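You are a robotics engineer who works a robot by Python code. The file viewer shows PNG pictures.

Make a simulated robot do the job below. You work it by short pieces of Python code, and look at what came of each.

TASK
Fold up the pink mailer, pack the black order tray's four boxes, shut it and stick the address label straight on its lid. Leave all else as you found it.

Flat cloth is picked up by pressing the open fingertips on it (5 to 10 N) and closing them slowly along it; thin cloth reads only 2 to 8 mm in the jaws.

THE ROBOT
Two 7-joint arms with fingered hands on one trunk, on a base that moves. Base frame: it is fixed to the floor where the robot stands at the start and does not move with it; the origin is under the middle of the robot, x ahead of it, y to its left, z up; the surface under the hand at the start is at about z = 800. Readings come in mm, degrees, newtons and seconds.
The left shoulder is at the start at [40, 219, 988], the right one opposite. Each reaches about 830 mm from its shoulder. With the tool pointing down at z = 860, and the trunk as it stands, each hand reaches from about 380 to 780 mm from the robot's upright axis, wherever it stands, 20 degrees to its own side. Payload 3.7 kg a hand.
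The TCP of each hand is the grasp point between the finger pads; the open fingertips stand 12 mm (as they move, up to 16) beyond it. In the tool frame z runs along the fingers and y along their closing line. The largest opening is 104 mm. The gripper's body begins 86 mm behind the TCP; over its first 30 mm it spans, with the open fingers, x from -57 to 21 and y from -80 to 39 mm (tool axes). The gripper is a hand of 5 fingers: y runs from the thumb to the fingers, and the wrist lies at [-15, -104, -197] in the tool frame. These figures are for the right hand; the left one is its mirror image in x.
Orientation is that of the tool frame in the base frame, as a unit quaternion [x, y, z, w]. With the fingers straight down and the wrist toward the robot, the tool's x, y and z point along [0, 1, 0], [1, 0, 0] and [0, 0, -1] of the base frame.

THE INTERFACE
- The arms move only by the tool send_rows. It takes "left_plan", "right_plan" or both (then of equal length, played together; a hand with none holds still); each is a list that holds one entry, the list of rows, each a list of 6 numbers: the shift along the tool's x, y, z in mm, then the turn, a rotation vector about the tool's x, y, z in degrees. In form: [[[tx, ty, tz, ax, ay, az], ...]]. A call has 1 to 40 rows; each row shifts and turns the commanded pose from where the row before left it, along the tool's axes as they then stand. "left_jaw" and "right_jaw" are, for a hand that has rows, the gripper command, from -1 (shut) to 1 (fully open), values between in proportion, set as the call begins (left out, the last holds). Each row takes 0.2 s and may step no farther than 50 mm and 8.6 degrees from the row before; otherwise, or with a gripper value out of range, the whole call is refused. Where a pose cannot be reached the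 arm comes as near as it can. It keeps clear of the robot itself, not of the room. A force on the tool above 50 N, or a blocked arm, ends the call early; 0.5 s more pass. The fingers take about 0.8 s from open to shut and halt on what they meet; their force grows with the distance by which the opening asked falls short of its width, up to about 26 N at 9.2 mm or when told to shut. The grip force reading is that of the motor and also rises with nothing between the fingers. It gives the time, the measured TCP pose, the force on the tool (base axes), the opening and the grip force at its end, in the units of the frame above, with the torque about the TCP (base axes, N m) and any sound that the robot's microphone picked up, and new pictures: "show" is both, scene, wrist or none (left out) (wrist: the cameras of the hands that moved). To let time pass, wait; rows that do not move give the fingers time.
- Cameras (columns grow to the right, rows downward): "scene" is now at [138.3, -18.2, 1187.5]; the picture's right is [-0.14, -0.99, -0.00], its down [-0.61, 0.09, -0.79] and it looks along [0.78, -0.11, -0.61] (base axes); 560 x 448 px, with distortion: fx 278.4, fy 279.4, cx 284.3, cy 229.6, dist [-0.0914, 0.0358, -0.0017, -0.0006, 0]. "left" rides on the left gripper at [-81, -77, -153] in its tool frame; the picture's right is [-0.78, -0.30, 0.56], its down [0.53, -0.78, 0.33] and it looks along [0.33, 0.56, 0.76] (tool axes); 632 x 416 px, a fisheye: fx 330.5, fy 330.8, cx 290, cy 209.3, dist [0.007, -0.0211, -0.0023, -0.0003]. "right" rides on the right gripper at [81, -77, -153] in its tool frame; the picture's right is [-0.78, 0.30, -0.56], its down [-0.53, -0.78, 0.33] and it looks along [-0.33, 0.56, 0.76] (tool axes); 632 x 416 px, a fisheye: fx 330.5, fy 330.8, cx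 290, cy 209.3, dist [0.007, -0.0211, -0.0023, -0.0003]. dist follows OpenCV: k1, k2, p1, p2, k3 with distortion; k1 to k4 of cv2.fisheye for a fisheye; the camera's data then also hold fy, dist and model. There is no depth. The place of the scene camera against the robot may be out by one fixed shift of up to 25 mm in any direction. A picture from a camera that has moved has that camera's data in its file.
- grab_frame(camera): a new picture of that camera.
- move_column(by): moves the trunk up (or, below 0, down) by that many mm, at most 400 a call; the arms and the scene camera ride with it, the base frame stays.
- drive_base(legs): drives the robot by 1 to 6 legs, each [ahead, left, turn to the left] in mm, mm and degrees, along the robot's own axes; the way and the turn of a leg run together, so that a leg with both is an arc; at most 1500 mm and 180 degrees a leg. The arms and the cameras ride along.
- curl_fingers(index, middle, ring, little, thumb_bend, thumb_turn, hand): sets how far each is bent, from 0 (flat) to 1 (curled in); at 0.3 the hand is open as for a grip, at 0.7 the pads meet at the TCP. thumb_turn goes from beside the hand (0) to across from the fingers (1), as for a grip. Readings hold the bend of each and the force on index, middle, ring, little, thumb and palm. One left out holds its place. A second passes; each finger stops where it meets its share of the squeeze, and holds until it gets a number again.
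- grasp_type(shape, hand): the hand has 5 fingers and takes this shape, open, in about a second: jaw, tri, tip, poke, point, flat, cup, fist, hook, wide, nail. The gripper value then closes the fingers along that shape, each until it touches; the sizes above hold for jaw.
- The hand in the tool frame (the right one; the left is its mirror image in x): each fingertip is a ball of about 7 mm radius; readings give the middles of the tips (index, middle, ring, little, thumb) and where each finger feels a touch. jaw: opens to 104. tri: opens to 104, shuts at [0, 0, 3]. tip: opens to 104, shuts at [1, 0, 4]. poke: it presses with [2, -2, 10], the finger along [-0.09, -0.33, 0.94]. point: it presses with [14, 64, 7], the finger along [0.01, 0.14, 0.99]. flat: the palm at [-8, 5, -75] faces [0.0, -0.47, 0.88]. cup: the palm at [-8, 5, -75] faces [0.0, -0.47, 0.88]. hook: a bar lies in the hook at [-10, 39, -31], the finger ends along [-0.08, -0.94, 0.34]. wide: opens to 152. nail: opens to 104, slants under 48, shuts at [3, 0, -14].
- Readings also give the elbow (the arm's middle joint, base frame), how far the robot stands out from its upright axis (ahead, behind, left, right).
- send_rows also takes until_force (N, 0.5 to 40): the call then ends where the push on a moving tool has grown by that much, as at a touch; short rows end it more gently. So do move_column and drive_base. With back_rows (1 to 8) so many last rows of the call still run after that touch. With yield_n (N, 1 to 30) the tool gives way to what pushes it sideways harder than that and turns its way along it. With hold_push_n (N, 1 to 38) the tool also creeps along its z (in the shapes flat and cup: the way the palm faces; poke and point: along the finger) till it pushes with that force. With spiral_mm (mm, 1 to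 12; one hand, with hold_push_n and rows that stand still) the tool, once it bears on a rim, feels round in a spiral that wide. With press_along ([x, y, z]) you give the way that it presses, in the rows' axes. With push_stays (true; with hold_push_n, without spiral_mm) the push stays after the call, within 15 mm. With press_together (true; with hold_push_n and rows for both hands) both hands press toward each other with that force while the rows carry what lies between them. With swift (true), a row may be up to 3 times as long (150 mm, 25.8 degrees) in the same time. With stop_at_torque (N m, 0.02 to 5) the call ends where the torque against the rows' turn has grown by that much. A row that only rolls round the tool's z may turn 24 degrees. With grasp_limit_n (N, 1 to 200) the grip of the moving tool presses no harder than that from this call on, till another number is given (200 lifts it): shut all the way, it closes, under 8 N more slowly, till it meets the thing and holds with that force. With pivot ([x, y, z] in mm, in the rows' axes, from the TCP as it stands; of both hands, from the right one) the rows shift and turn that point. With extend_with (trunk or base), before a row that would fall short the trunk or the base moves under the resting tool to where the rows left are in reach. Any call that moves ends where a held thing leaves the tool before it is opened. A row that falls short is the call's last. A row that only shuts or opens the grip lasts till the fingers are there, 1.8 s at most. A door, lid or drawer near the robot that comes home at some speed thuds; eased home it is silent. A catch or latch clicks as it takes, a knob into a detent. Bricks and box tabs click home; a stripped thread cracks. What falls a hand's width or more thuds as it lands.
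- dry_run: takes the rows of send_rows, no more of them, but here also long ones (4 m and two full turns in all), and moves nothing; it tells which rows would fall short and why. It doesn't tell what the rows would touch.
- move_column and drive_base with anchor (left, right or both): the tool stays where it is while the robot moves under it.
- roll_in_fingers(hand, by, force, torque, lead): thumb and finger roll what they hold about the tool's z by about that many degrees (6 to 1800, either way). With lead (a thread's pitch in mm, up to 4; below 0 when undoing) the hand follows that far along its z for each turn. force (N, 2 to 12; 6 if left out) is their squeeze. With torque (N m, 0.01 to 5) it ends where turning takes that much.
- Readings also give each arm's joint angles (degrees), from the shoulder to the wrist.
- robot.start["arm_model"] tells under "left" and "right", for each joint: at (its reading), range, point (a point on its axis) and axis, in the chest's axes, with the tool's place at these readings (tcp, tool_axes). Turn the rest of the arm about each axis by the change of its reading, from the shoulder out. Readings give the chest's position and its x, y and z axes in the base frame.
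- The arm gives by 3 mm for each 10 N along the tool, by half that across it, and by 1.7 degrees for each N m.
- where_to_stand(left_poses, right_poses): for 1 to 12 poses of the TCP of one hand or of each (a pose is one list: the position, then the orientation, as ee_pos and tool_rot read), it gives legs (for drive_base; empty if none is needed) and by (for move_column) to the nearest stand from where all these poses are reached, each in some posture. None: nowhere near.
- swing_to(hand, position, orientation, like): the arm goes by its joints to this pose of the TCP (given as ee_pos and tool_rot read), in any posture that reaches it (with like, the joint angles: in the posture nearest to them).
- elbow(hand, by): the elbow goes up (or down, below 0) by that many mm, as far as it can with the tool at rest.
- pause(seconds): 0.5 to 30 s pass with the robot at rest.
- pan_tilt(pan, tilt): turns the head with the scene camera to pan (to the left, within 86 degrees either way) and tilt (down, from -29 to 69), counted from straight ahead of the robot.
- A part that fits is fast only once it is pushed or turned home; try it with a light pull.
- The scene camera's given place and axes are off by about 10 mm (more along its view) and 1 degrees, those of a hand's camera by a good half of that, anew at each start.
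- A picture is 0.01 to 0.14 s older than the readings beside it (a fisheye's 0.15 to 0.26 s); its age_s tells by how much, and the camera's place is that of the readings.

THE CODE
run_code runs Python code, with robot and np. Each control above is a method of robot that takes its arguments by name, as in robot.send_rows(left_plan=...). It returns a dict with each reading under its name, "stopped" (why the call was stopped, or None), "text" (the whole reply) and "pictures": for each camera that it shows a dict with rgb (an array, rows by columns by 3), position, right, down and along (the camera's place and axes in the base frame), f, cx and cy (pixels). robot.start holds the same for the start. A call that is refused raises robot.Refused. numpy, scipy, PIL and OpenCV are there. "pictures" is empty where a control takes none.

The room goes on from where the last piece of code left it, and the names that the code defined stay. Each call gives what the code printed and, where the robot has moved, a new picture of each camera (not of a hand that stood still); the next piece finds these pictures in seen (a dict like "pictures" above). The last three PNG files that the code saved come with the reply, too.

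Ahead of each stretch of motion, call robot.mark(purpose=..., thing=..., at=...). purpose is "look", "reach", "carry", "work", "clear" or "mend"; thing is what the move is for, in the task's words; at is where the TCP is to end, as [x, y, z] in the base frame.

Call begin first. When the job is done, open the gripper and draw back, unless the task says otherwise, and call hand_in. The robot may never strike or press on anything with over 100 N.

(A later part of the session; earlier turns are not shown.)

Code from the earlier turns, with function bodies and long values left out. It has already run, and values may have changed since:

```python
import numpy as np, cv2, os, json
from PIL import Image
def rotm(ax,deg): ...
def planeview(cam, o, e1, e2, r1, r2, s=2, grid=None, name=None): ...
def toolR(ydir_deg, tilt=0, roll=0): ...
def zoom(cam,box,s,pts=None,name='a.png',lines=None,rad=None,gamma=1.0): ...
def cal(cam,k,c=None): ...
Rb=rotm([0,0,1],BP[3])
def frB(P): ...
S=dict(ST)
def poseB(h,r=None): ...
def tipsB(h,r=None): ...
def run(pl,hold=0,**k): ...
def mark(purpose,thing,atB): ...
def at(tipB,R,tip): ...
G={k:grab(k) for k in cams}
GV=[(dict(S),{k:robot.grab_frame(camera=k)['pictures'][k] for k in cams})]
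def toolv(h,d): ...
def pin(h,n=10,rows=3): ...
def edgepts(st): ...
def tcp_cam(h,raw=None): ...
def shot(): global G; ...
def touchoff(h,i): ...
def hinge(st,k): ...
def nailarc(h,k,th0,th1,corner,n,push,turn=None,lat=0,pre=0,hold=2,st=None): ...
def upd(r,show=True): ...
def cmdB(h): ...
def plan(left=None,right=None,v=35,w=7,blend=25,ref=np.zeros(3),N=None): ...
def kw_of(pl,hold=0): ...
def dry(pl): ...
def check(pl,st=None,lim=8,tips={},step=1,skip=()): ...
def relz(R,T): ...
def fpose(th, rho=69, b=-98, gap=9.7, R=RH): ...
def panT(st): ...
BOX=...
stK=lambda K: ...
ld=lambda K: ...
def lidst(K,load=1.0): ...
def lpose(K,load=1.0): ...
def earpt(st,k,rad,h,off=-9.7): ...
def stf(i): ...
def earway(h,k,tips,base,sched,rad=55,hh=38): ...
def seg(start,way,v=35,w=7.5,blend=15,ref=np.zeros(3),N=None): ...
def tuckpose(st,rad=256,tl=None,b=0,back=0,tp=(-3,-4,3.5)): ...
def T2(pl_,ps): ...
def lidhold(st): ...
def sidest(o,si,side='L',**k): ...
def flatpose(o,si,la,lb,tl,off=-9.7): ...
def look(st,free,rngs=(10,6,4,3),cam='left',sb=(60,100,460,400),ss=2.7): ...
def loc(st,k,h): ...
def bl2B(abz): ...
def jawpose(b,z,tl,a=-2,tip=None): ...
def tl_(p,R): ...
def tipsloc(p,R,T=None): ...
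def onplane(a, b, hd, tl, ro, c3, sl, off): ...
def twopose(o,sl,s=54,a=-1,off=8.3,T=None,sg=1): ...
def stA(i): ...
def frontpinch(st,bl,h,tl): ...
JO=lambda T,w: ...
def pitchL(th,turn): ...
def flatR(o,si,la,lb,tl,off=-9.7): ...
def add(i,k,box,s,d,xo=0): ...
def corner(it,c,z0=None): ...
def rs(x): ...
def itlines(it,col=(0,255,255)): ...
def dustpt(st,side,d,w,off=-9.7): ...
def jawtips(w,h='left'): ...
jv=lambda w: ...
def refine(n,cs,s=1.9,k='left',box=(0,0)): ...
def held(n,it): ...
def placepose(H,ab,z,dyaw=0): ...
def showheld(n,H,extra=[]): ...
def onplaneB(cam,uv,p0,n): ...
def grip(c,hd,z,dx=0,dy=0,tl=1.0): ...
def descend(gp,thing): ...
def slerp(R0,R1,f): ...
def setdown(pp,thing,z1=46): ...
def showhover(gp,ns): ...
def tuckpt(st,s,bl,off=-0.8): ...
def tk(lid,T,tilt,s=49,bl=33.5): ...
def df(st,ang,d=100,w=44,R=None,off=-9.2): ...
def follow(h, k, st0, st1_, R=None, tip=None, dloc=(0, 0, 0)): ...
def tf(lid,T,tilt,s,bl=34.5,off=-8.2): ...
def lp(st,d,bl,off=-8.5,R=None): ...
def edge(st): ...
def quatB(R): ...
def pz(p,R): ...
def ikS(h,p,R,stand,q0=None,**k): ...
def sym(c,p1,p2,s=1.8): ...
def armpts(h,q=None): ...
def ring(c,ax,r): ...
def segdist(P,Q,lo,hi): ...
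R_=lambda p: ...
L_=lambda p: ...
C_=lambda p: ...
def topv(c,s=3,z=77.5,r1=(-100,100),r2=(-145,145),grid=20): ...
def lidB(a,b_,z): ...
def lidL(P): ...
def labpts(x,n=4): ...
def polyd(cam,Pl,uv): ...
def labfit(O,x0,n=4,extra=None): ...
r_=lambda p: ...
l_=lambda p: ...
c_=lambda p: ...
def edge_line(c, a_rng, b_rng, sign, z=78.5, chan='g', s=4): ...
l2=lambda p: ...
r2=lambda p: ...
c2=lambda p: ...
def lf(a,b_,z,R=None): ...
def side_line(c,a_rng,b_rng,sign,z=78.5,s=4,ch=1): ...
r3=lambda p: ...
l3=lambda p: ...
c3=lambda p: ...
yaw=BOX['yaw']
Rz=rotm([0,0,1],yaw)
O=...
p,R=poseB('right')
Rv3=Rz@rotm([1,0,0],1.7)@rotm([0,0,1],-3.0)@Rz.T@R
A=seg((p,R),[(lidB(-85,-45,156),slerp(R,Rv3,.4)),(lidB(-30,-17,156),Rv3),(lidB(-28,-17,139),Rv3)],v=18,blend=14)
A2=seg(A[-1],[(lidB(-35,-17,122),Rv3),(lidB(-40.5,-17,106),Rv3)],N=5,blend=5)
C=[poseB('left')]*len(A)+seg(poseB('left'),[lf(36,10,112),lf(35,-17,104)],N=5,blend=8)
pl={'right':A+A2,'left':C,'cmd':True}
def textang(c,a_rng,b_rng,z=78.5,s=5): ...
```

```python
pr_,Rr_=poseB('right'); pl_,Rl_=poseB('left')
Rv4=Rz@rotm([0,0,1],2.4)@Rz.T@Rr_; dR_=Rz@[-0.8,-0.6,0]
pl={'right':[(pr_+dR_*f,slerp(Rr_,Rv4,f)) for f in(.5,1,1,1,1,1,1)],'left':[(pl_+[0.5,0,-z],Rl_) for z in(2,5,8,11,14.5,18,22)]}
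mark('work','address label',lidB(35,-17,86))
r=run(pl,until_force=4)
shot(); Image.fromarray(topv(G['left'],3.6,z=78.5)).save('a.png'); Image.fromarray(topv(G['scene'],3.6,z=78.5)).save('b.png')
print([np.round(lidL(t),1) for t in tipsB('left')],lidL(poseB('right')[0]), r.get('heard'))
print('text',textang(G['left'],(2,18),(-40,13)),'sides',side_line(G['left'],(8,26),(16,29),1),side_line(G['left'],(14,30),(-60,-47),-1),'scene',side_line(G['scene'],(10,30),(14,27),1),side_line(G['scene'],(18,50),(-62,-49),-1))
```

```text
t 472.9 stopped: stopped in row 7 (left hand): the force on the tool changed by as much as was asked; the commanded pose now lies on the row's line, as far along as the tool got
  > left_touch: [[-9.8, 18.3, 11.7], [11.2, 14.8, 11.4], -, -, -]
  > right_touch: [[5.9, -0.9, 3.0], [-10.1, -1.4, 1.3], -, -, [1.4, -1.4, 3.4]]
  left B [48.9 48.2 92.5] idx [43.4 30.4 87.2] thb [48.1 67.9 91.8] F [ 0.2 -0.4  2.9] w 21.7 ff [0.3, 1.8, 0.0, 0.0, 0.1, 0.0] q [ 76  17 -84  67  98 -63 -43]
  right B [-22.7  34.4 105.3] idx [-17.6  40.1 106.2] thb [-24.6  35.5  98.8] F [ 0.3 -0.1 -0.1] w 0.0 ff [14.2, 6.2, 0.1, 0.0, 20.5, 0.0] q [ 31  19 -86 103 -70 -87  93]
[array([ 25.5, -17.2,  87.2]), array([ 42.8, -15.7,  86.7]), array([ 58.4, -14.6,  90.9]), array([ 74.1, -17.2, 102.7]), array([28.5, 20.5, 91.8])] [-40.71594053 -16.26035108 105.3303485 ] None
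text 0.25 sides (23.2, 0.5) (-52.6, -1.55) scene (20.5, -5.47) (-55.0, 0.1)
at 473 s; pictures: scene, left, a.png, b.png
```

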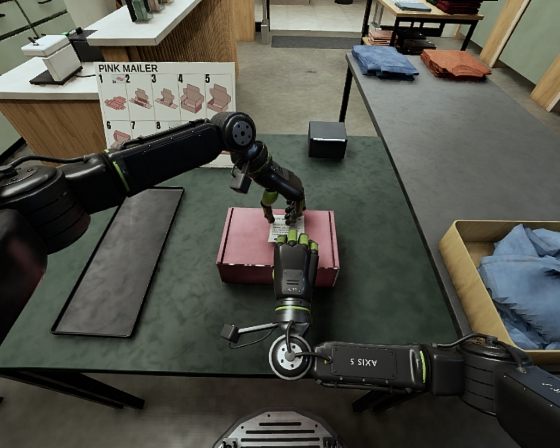

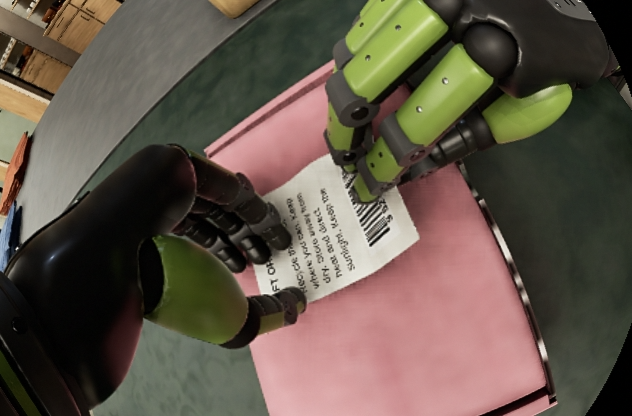

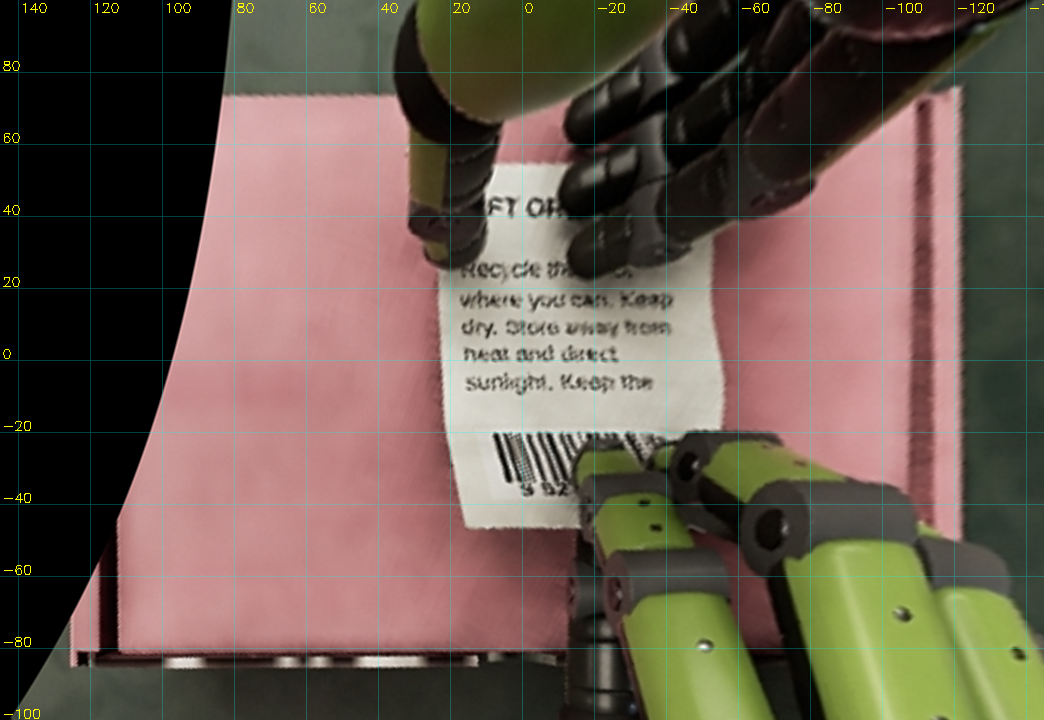

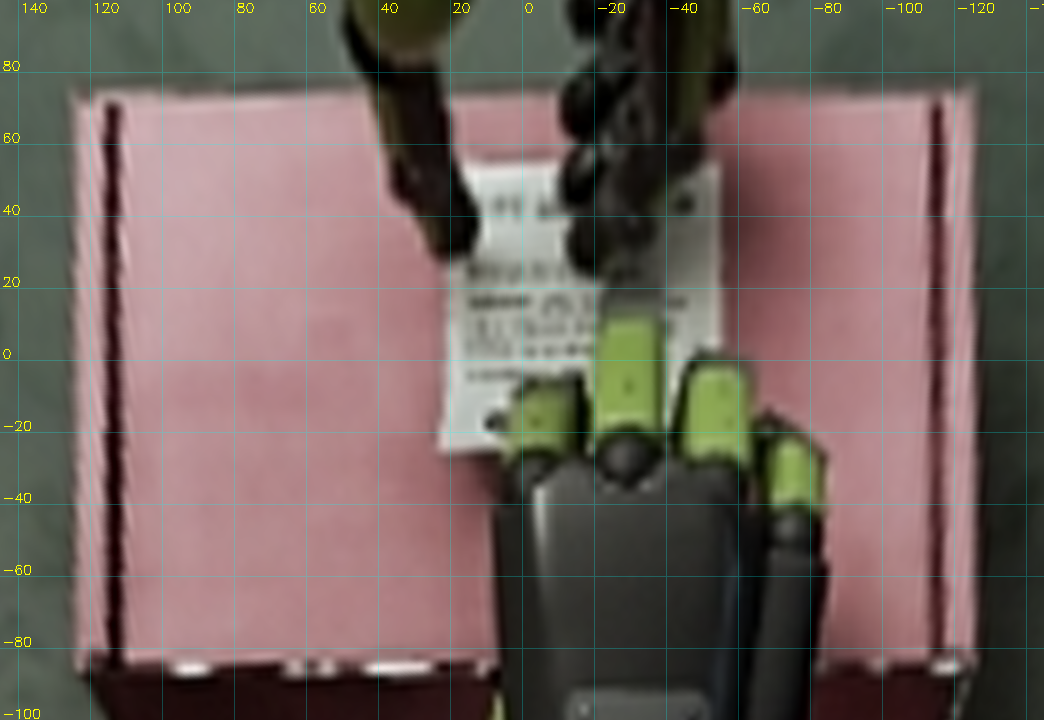

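```python
r=pin('left',17,rows=7)
print(r.get('heard'))
pr_,Rr_=poseB('right')
pl={'right':[(pr_+[0,0,z],Rr_) for z in(1.5,3,4)]}
mark('clear','address label',pr_+Rz@[-45,0,6])
r=run(pl,hold=2,right_jaw=jv(18))
shot(); Image.fromarray(topv(G['left'],3.6,z=78.5)).save('a.png'); zoom(G['right'],(120,170,360,370),4.5,None,'c.png',None,gamma=0.7)
print([np.round(lidL(t),1) for t in tipsB('left')],lidL(poseB('right')[0]),lidL(tipsB('right')[4]), r.get('heard'))
```

```text
t 474.8 stopped: None
  > left_mean force: [-1.88, -0.37, 14.36]
  > left_touch: [[-7.8, 16.7, 10.6], [11.3, 15.3, 10.9], -, -, -]
  > right_mean force: [0.97, 0.11, -0.39]
  > right_touch: [[4.7, -0.8, 2.4], [-10.5, -1.5, 2.3], -, -, [0.6, -1.0, 1.4]]
  left B [49.6 45.9 91.3] idx [44.5 30.4 86.8] thb [48.8 65.5 90.2] F [-2.7  0.1 17.9] w 21.6 ff [12.3, 5.0, 0.0, 0.0, 0.0, 0.0] q [ 76  17 -83  66  98 -62 -44]
  right B [-22.9  34.3 105.5] idx [-17.8  39.2 107.2] thb [-24.8  35.4  99. ] F [ 0.9  0.5 -0.4] w 0.0 ff [14.4, 6.3, 0.0, 0.1, 20.5, 0.0] q [ 31  19 -86 102 -70 -87  93]
None
t 477.0 stopped: None
  > left_mean force: [-2.42, 2.09, 18.21]
  > left_touch: [[-8.9, 19.2, 11.7], [11.1, 15.6, 12.4], -, -, -]
  > right_mean force: [-0.2, 0.4, 0.14]
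  > right_touch: [-, -, -, -, [0.5, -11.0, 3.1]]
  left B [50.2 46.4 91.2] idx [44.7 28.3 85.6] thb [49.5 66.1 90.1] F [-2.1  1.9 18.5] w 21.1 ff [9.4, 8.5, 0.1, 0.0, 0.0, 0.0] q [ 76  17 -83  66  98 -62 -44]
  right B [-24.4  34.2 110.2] idx [-13.7  40.  123. ] thb [-30.3  33.8  92.5] F [ 0.5 -0.2  0.6] w 19.2 ff [0.0, 0.1, 0.0, 0.1, 0.8, 0.0] q [ 31  19 -86 103 -70 -87  93]
[array([ 26.9, -19.2,  85.6]), array([ 44.8, -17.2,  85.6]), array([ 59.8, -16.3,  90.2]), array([ 75.3, -18.8, 102.2]), array([29.9, 18.8, 90.1])] [-42.41118462 -16.49730564 110.2303485 ] [-48.27310555 -17.13785765  92.54058942] None
at 477 s; pictures: scene, right, a.png, c.png
```

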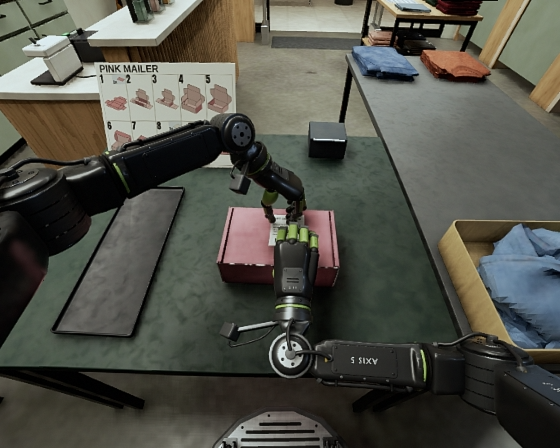

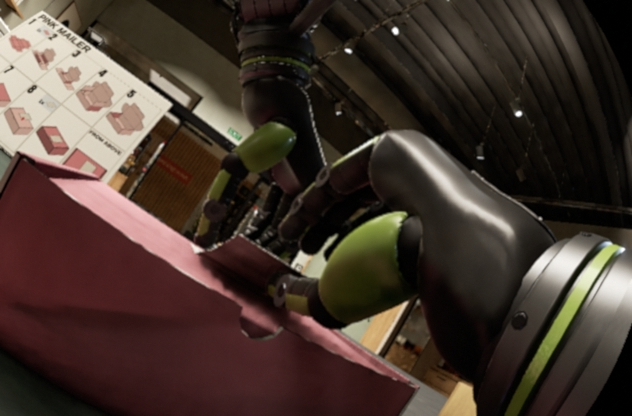

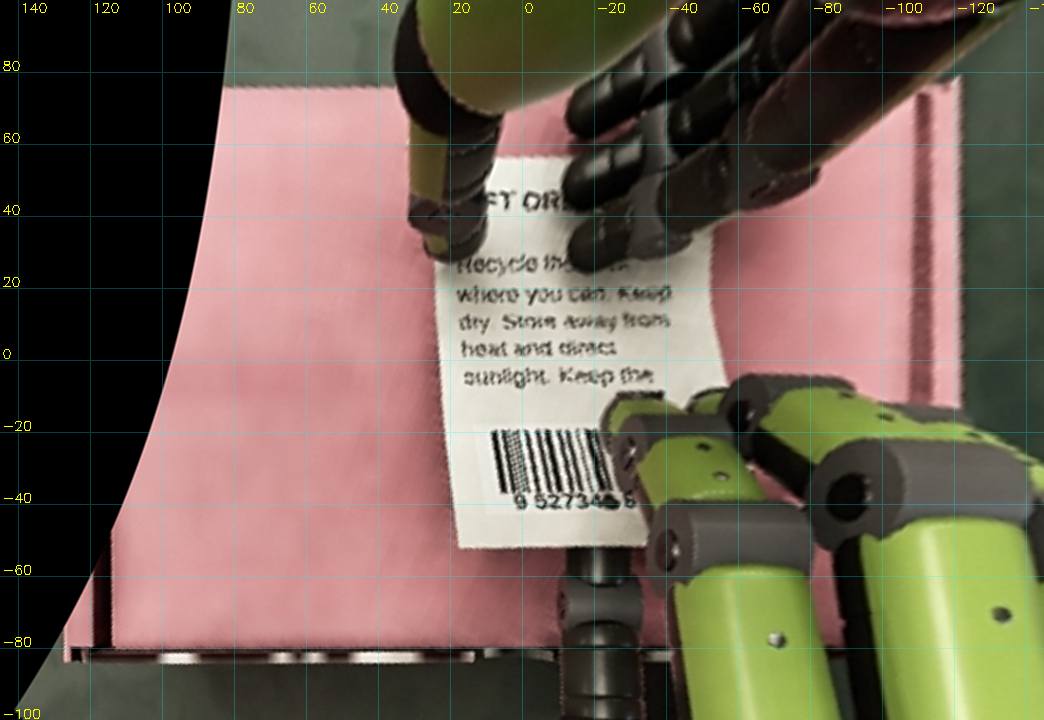

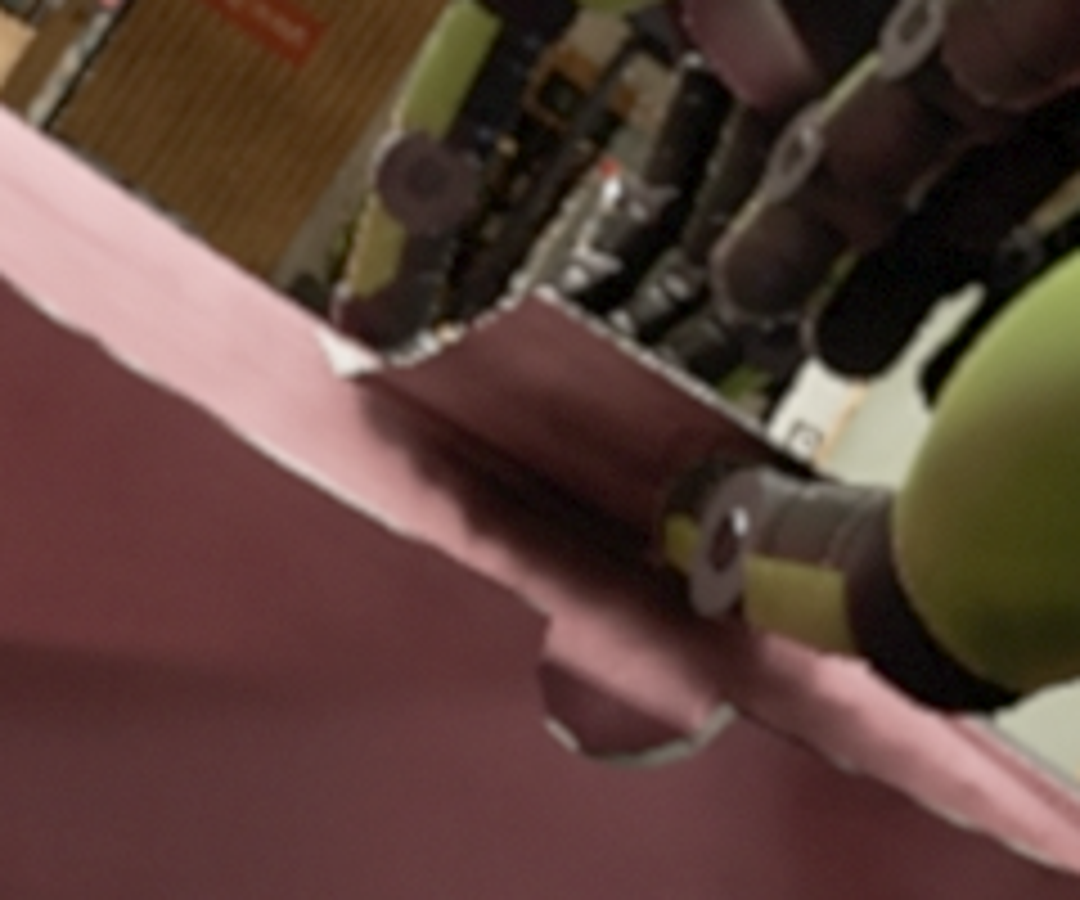

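```python
pr_,Rr_=poseB('right')
pl={'right':[(pr_+Rz@np.array([-d,0,0.]),Rr_) for d in(1.5,3.5,6,9,12,15)]}
r=run(pl,hold=2,until_force=3.5)
shot(); Image.fromarray(topv(G['left'],3.6,z=78.5)).save('a.png'); zoom(G['right'],(120,170,360,370),4.5,None,'c.png',None,gamma=0.7)
print([np.round(lidL(t),1) for t in tipsB('left')],lidL(poseB('right')[0]),lidL(tipsB('right')[4]), r.get('heard'))
```

```text
t 478.2 stopped: stopped in row 4 (right hand): the force on the tool changed by as much as was asked; the commanded pose now lies on the row's line, as far along as the tool got
  > left_touch: [[-8.8, 18.7, 11.4], [11.9, 15.7, 12.4], -, -, -]
  > right_touch: [-, -, -, -, [-0.9, -11.4, 1.6]]
  left B [50.3 46.4 91.5] idx [44.8 28.3 85.9] thb [49.6 66.1 90.4] F [-2.2  2.2 19.1] w 21.0 ff [12.2, 6.2, 0.0, 0.0, 0.0, 0.0] q [ 76  17 -83  66  98 -62 -44]
  right B [-23.8  33.5 111.4] idx [-13.1  39.4 124.2] thb [-29.   32.3  93.4] F [-0.5 -0.5 -0.5] w 19.0 ff [0.0, 0.1, 0.0, 0.0, 0.5, 0.0] q [ 31  19 -86 104 -70 -87  92]
[array([ 27. , -19.2,  85.9]), array([ 44.9, -17.2,  85.9]), array([ 59.9, -16.3,  90.5]), array([ 75.4, -18.7, 102.5]), array([30. , 18.8, 90.4])] [-41.72491866 -17.14463787 111.4303485 ] [-46.87185093 -18.59768418  93.41097713] None
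at 478 s; pictures: scene, a.png, c.png
```

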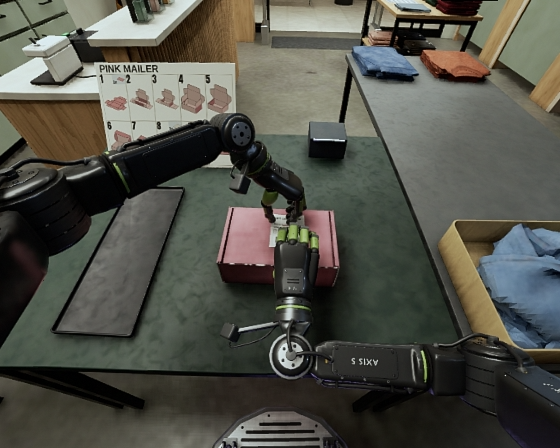

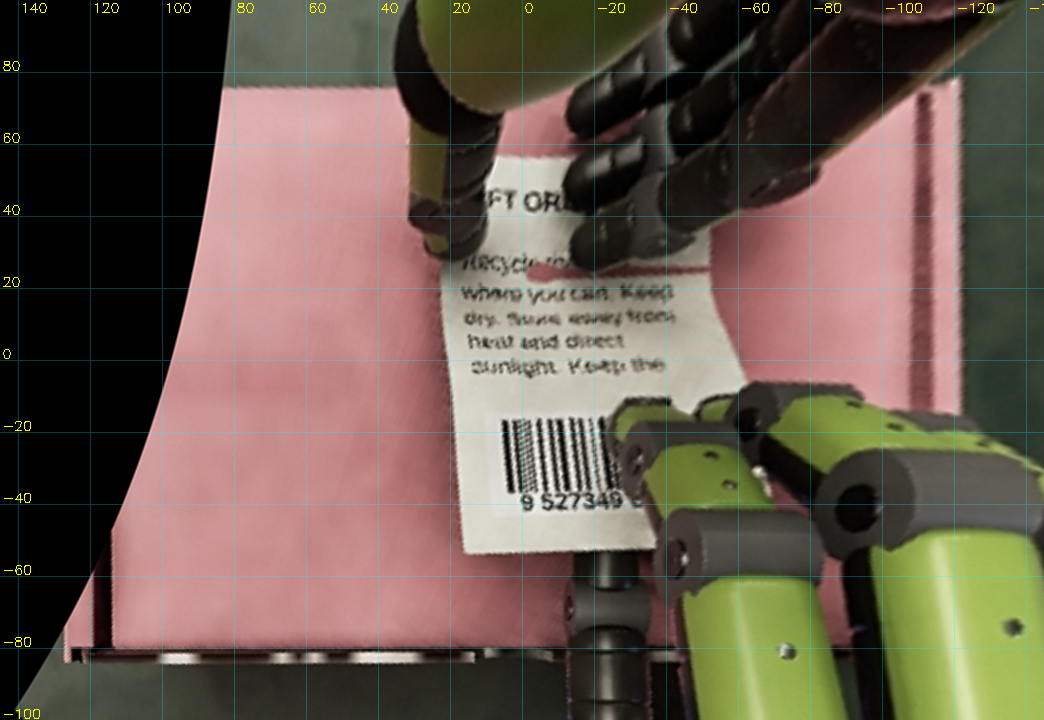

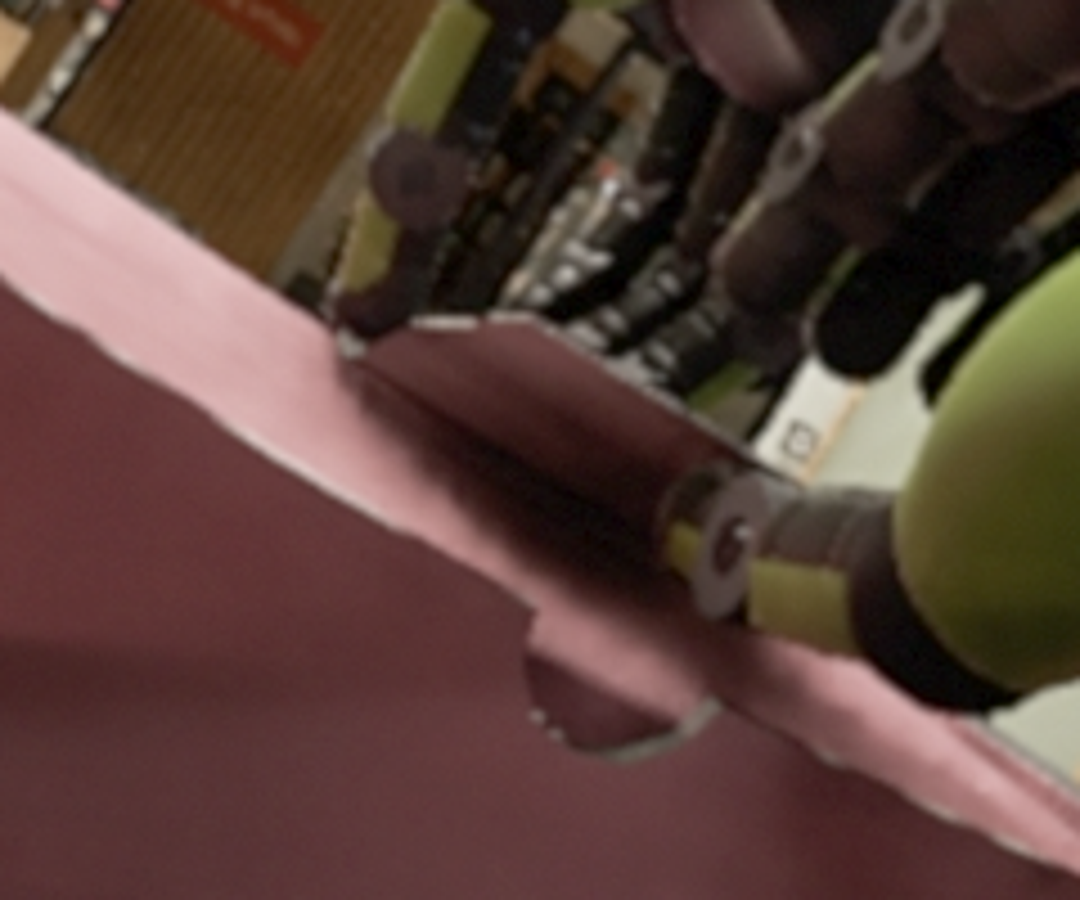

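```python
r=pin('left',25,rows=4)
pr_,Rr_=poseB('right'); tt=np.array(S['right_fingertips'])[4]; th=pr_+Rr_@tt
def rolled(dt,d,dz=0): return at(th+Rz@np.array([-d,0,dz]),Rz@rotm([0,1,0],dt)@Rz.T@Rr_,tt)
way=[rolled(dt,d) for dt,d in((4,1),(8,2.5),(12,4.5),(16,7),(19,9.5),(22,12),(24,14.5))]
pl={'right':way}; check(pl,BOX,lim=10); dry(pl); print([np.round(lidL(w[0])) for w in way])
r=run(pl,hold=2,until_force=9)
shot(); Image.fromarray(topv(G['left'],3.6,z=78.5)).save('a.png'); zoom(G['right'],(120,170,360,370),4.5,None,'c.png',None,gamma=0.7)
print([np.round(lidL(t),1) for t in tipsB('left')],lidL(poseB('right')[0]),lidL(tipsB('right')[4]), r.get('heard'))
```

```text
t 479.7 stopped: None
  > left_mean force: [-1.86, 2.11, 23.13]
  > left_touch: [[-7.8, 18.1, 12.5], [11.7, 14.7, 11.4], -, -, -]
  > right_mean force: [0.39, -0.76, -0.06]
  > right_touch: [-, -, -, -, [0.7, -12.2, 2.3]]
  left B [50.1 44.4 91.2] idx [45.  27.3 85.8] thb [49.3 64.1 89.9] F [-0.7  1.3 25.7] w 20.3 ff [19.0, 6.4, 0.1, 0.0, 0.0, 0.1] q [ 75  17 -83  66  98 -62 -44]
  right B [-23.6  33.3 110.9] idx [-12.9  39.1 123.8] thb [-29.7  33.   93. ] F [ 0.7 -0.3 -0.1] w 22.3 ff [0.0, 0.0, 0.0, 0.0, 0.4, 0.0] q [ 31  19 -86 103 -70 -87  93]
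near: {'r:F': (('t1', 6.1), 0), 'r:lid': (('t1', 7.0), 0), 'r:T': (('t1', 7.7), 0), 'r:other': (('m1', 'i0', 40.8), 3)}
dry: every row is in reach []
[array([-41., -17., 110.]), array([-42., -17., 110.]), array([-42., -17., 109.]), array([-44., -17., 109.]), array([-46., -17., 108.]), array([-47., -17., 107.]), array([-49., -17., 107.])]
t 482.0 stopped: None
  > left_mean force: [-0.46, 2.42, 26.25]
  > left_touch: [[-8.9, 19.2, 12.2], [12.2, 16.6, 11.9], -, -, -]
  > right_mean force: [-0.32, -0.12, -0.19]
  left B [50.8 45.6 92.5] idx [46.6 27.8 86.8] thb [50.1 65.3 91.2] F [-0.7  2.5 23.5] w 20.6 ff [15.2, 8.5, 0.0, 0.0, 0.1, 0.0] q [ 75  17 -83  66  98 -62 -44]
  right B [-32.6  34.9 105.4] idx [-17.6  40.6 112.9] thb [-44.   34.7  92.5] F [0.5 0.1 0.1] w 20.7 ff [0.1, 0.0, 0.0, 0.0, 0.1, 0.1] q [ 31  19 -76 116 -41 -89  75]
[array([ 28.8, -19.6,  86.8]), array([ 45.5, -19.2,  87.4]), array([ 60.6, -16.9,  91.7]), array([ 76.1, -19.2, 103.7]), array([30.5, 18. , 91.2])] [-50.56469293 -16.15045941 105.4303485 ] [-61.98960069 -16.93307877  92.49671059] None
at 482 s; pictures: scene, right, a.png, c.png
```

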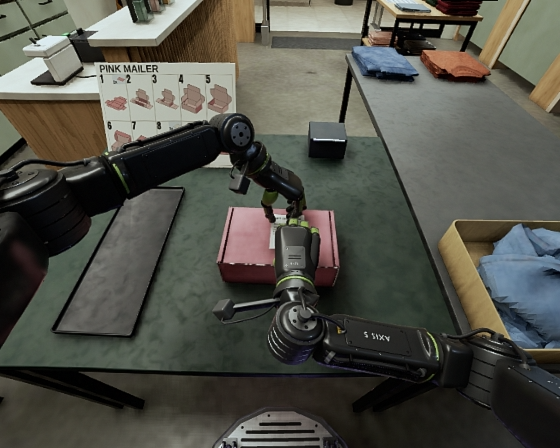

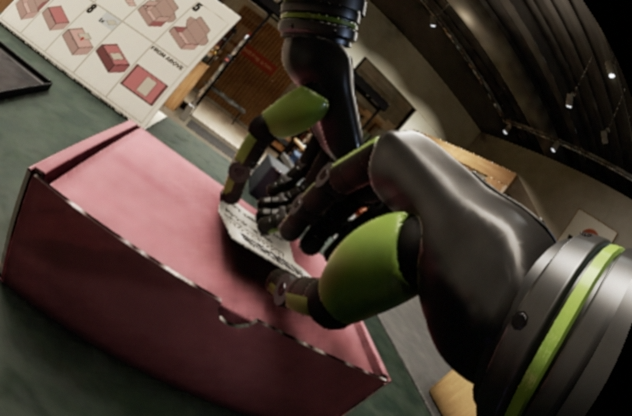

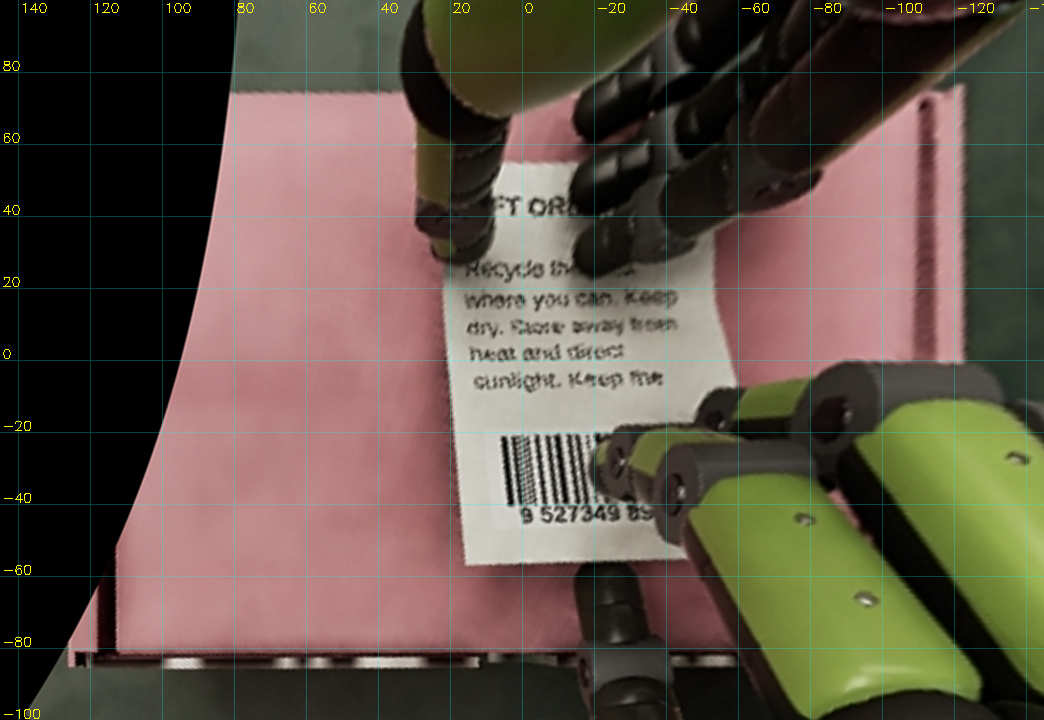

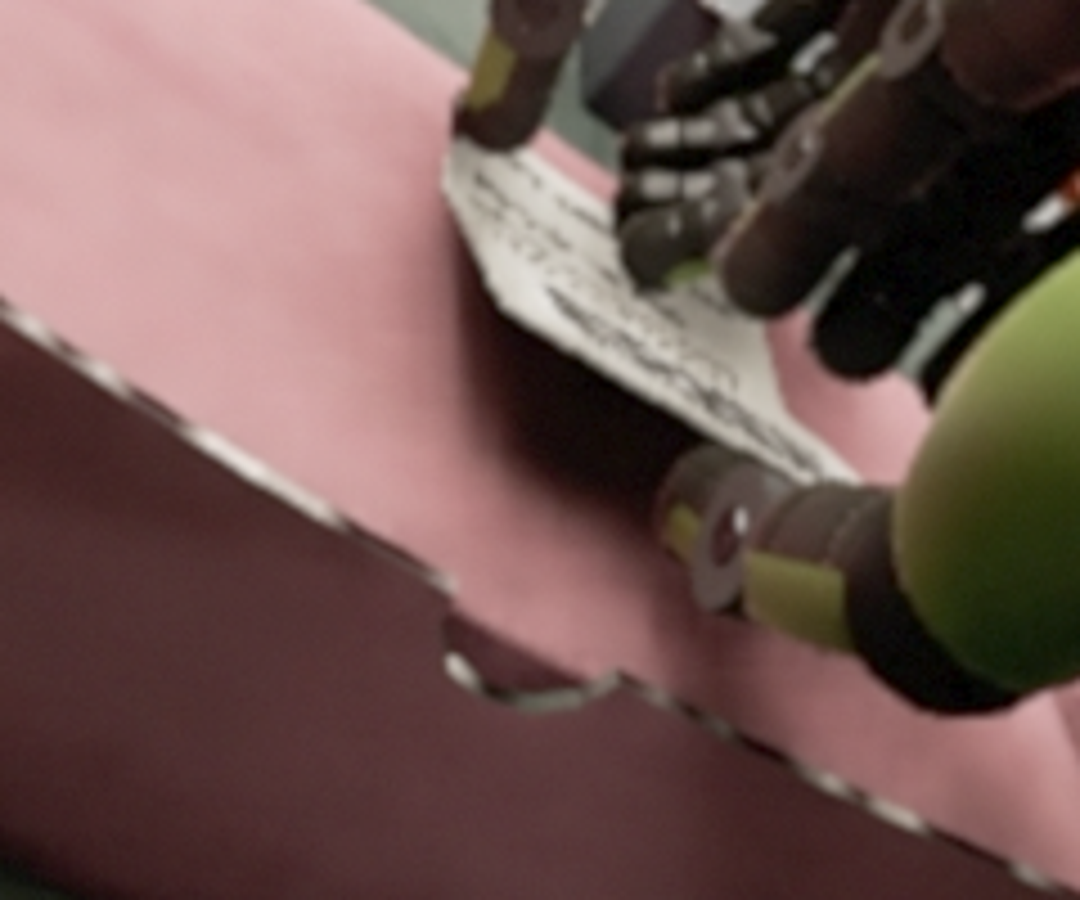

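```python
pr_,Rr_=poseB('right')
A=[(pr_+Rz@np.array([-d,0,z]),Rr_) for d,z in((3,0),(9,1),(19,3))]
A2=seg(A[-1],[(pr_+Rz@np.array([-50,-8,14.]),Rr_),(lidB(-135,-75,125),toolR(yaw+5,48))],v=22,blend=20)
pl={'right':A+A2}; check(pl,BOX,lim=10); dry(pl)
mark('clear','address label',A2[-1][0])
r=run(pl,until_force=6) if False else run(pl)
shot(); Image.fromarray(topv(G['left'],3.6,z=78.5)).save('a.png'); Image.fromarray(topv(G['scene'],3.6,z=78.5)).save('b.png'); zoom(G['right'],(60,170,360,400),3.6,None,'c.png',None,gamma=0.7)
print([np.round(lidL(t),1) for t in tipsB('left')], r.get('heard'))
```

```text
near: {'r:F': (('t2', 9.7), 1), 'r:other': (('m1', 'i0', 48.9), 0)}
dry: every row is in reach []
t 484.8 stopped: None
  > left_touch: [[-8.9, 19.2, 12.8], [10.9, 16.1, 11.5], -, -, -]
  left B [50.5 45.2 92. ] idx [46.2 27.4 86.2] thb [49.8 64.8 90.8] F [-1.2  2.1 23.6] w 21.7 ff [16.2, 7.5, 0.0, 0.1, 0.0, 0.0] q [ 75  17 -83  66  98 -62 -44]
  right B [-118.6  -20.7  125.5] idx [-105.1  -14.   134.9] thb [-128.3  -21.6  111.3] F [ 0.6 -0.5  0.2] w 20.7 ff [0.0, 0.0, 0.0, 0.0, 0.0, 0.0] q [ 24  34 -86 134 -58 -91  80]
[array([ 28.4, -20. ,  86.2]), array([ 43.8, -18.8,  86.8]), array([ 60.2, -17.5,  91.1]), array([ 75.8, -19.9, 103.1]), array([30.3, 17.5, 90.8])] None
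at 485 s; pictures: scene, right, a.png, b.png, c.png
```

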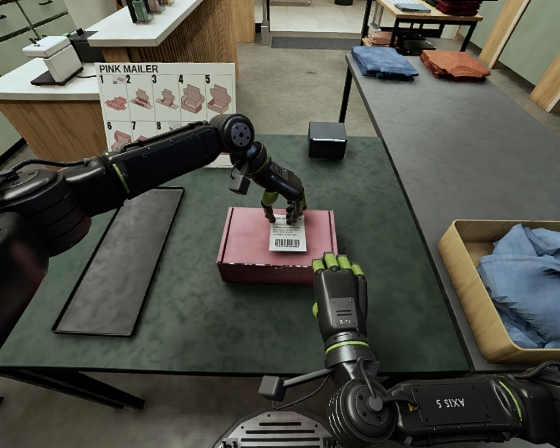

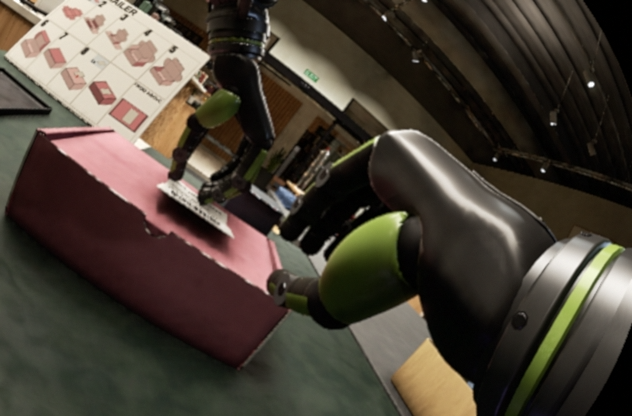

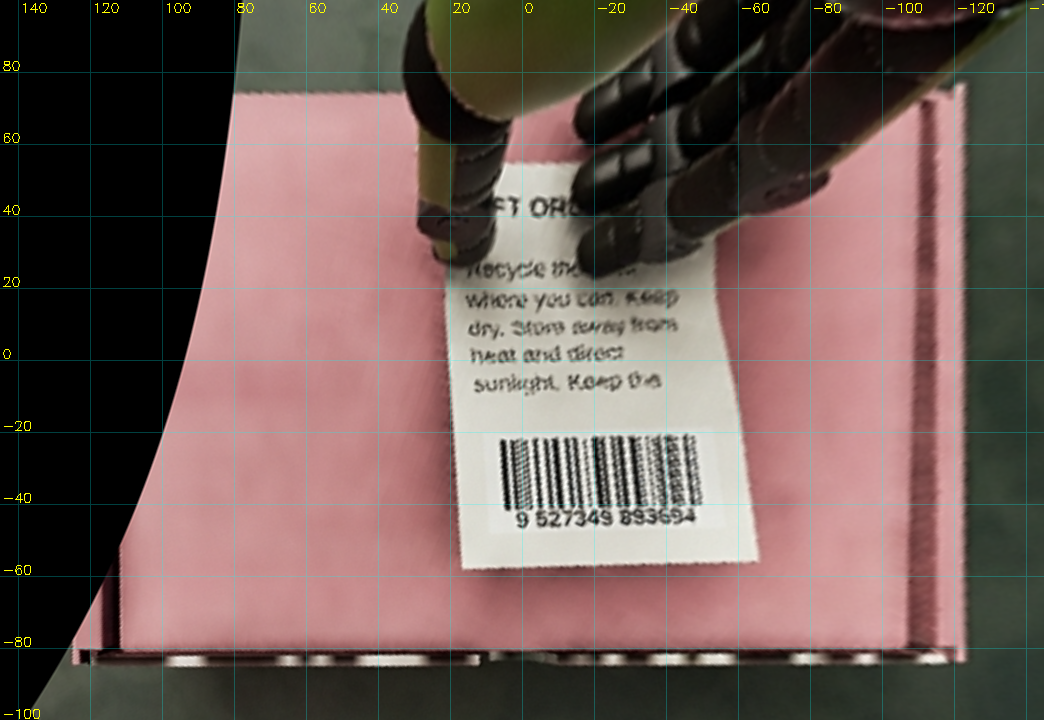

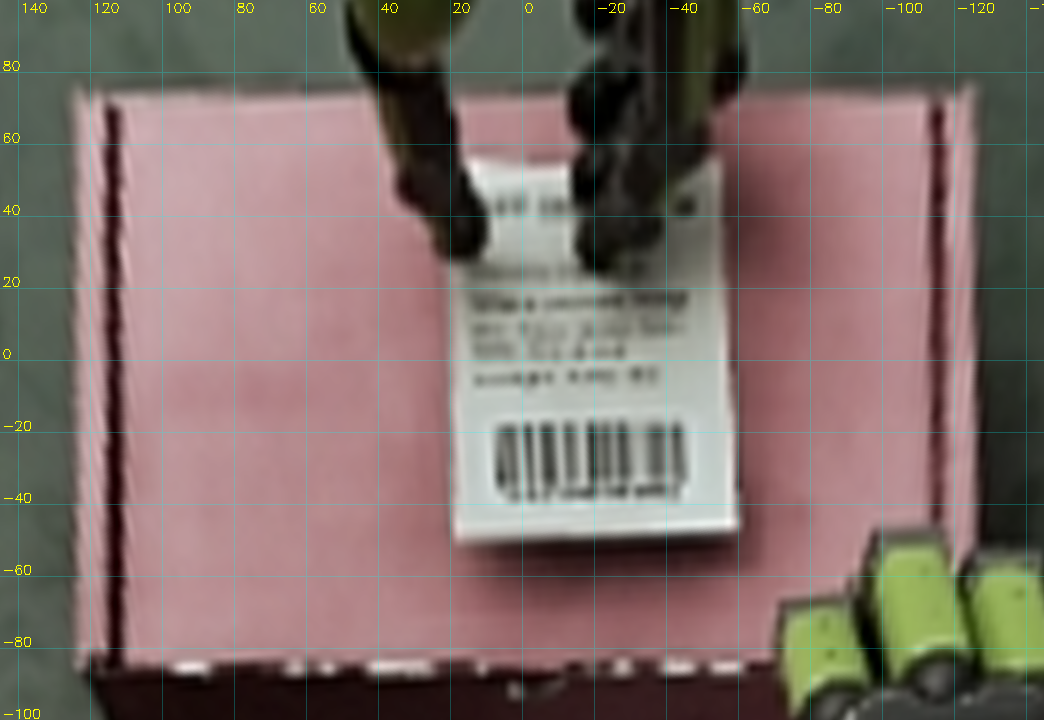

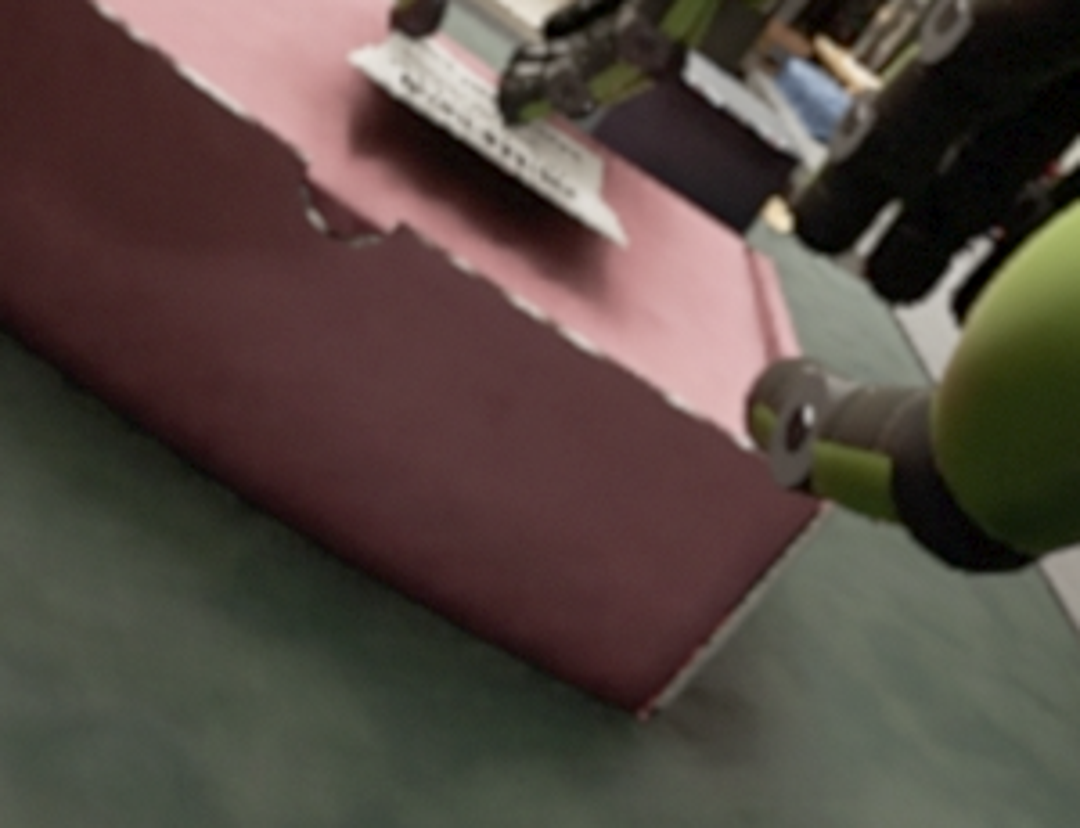

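```python
def wipe(D,n=18,hold=0):
    p,R=poseB('left'); rows=[[float(v) for v in np.r_[R.T@(Rz@np.array(d,float)),0,0,0]] for d in D]+[[0]*6]*hold
    return upd(robot.send_rows(left_plan=[rows],hold_push_n=n,press_along=toolv('left',[0,0,-1]),push_stays=True))
mark('work','address label',lidB(-42,-17,84))
r=wipe([[-3,0,0],[-5,.3,0],[-6,.5,0],[-6,.5,0],[-6,.5,0]],n=18)
shot(); Image.fromarray(topv(G['left'],3.6,z=78)).save('a.png'); Image.fromarray(topv(G['scene'],3.6,z=78)).save('b.png')
print([np.round(lidL(t),1) for t in tipsB('left')], r.get('heard'))
```

```text
t 486.3 stopped: None
  > left_touch: [[-10.2, 23.1, 13.6], -, -, -, -]
  left B [27.7 48.3 92. ] idx [23.  25.8 85.5] thb [26.8 67.9 90.7] F [ 6.  -2.5 18.6] w 20.6 ff [17.8, 0.1, 0.0, 0.0, 0.0, 0.0] q [ 75  21 -84  75  95 -60 -38]
  right B [-117.7  -21.   125.3] idx [-104.3  -14.3  134.7] thb [-127.3  -21.9  111. ] F [-0.3  0.3  0.7] w 20.7 ff [0.0, 0.0, 0.0, 0.0, 0.0, 0.1] q [ 24  34 -86 134 -58 -90  80]
[array([  5.3, -22.7,  85.5]), array([ 22.2, -17.1,  85.7]), array([ 37.4, -15.2,  91.3]), array([ 52.9, -17.4, 103.5]), array([ 7.2, 19.5, 90.7])] None
at 486 s; pictures: scene, left, a.png, b.png
```

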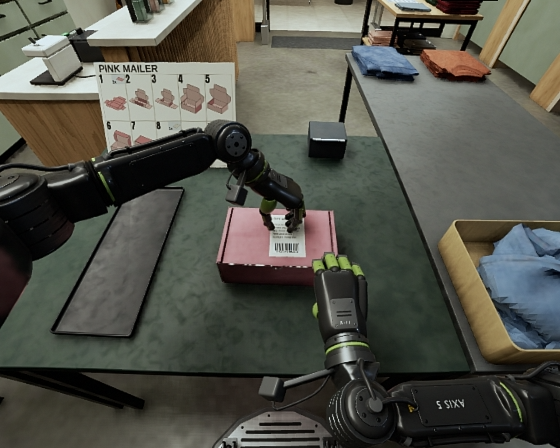

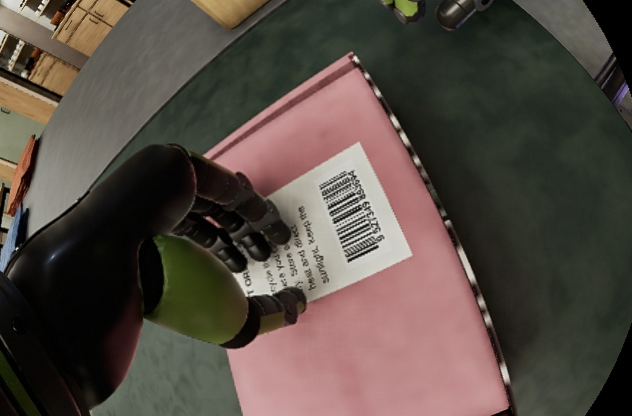

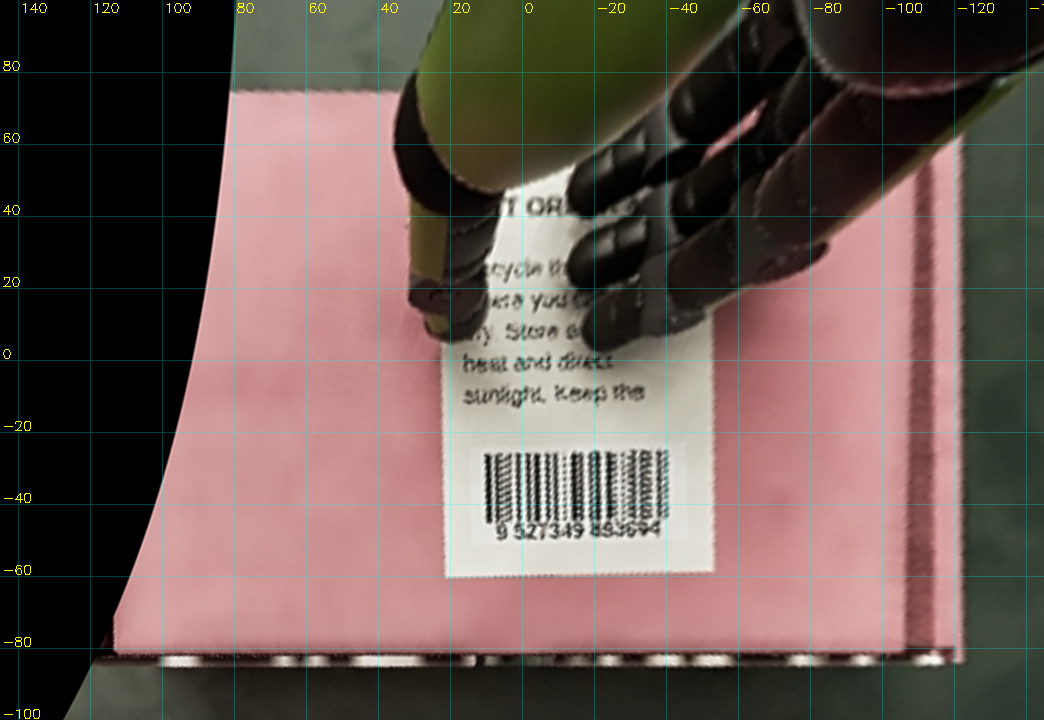

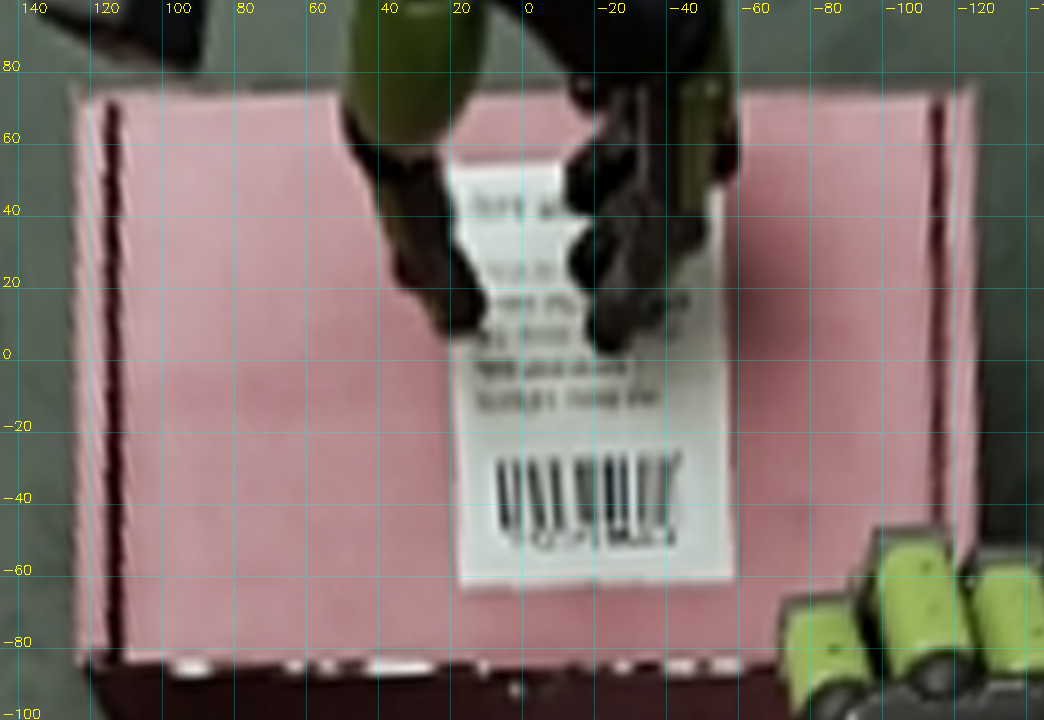

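```python
r=wipe([[-5,0,0]]+[[-7.5,0,0]]*6+[[-3.5,0,0]],n=19,hold=1)
print([np.round(lidL(t),1) for t in tipsB('left')], r.get('heard'))
shot(); Image.fromarray(topv(G['scene'],3.6,z=77)).save('b.png'); Image.fromarray(topv(G['left'],3.6,z=77)).save('a.png'); zoom(G['right'],(60,130,360,360),3.6,None,'c.png',None,gamma=0.7)
```

```text
t 488.6 stopped: None
  > left_touch: [[-9.2, 17.3, 10.6], [10.9, 16.0, 10.9], -, -, -]
  left B [-25.4  52.8  88.7] idx [-30.   35.6  84.4] thb [-26.2  72.5  87.6] F [ 5.2  1.  20.7] w 21.9 ff [16.6, 3.9, 0.0, 0.0, 0.0, 0.0] q [ 74  27 -85  91  89 -58 -27]
  right B [-117.7  -20.5  125.4] idx [-104.3  -13.8  134.9] thb [-127.3  -21.4  111.1] F [ 0.   0.  -0.9] w 20.7 ff [0.0, 0.0, 0.1, 0.1, 0.0, 0.0] q [ 24  34 -86 134 -58 -90  80]
[array([-48. , -15.4,  84.4]), array([-31.1, -13.4,  84.4]), array([-15.9, -13.2,  87.9]), array([ -0.5, -15.6, 100.1]), array([-46. ,  21.6,  87.6])] None
at 489 s; pictures: scene, left, b.png, a.png, c.png
```

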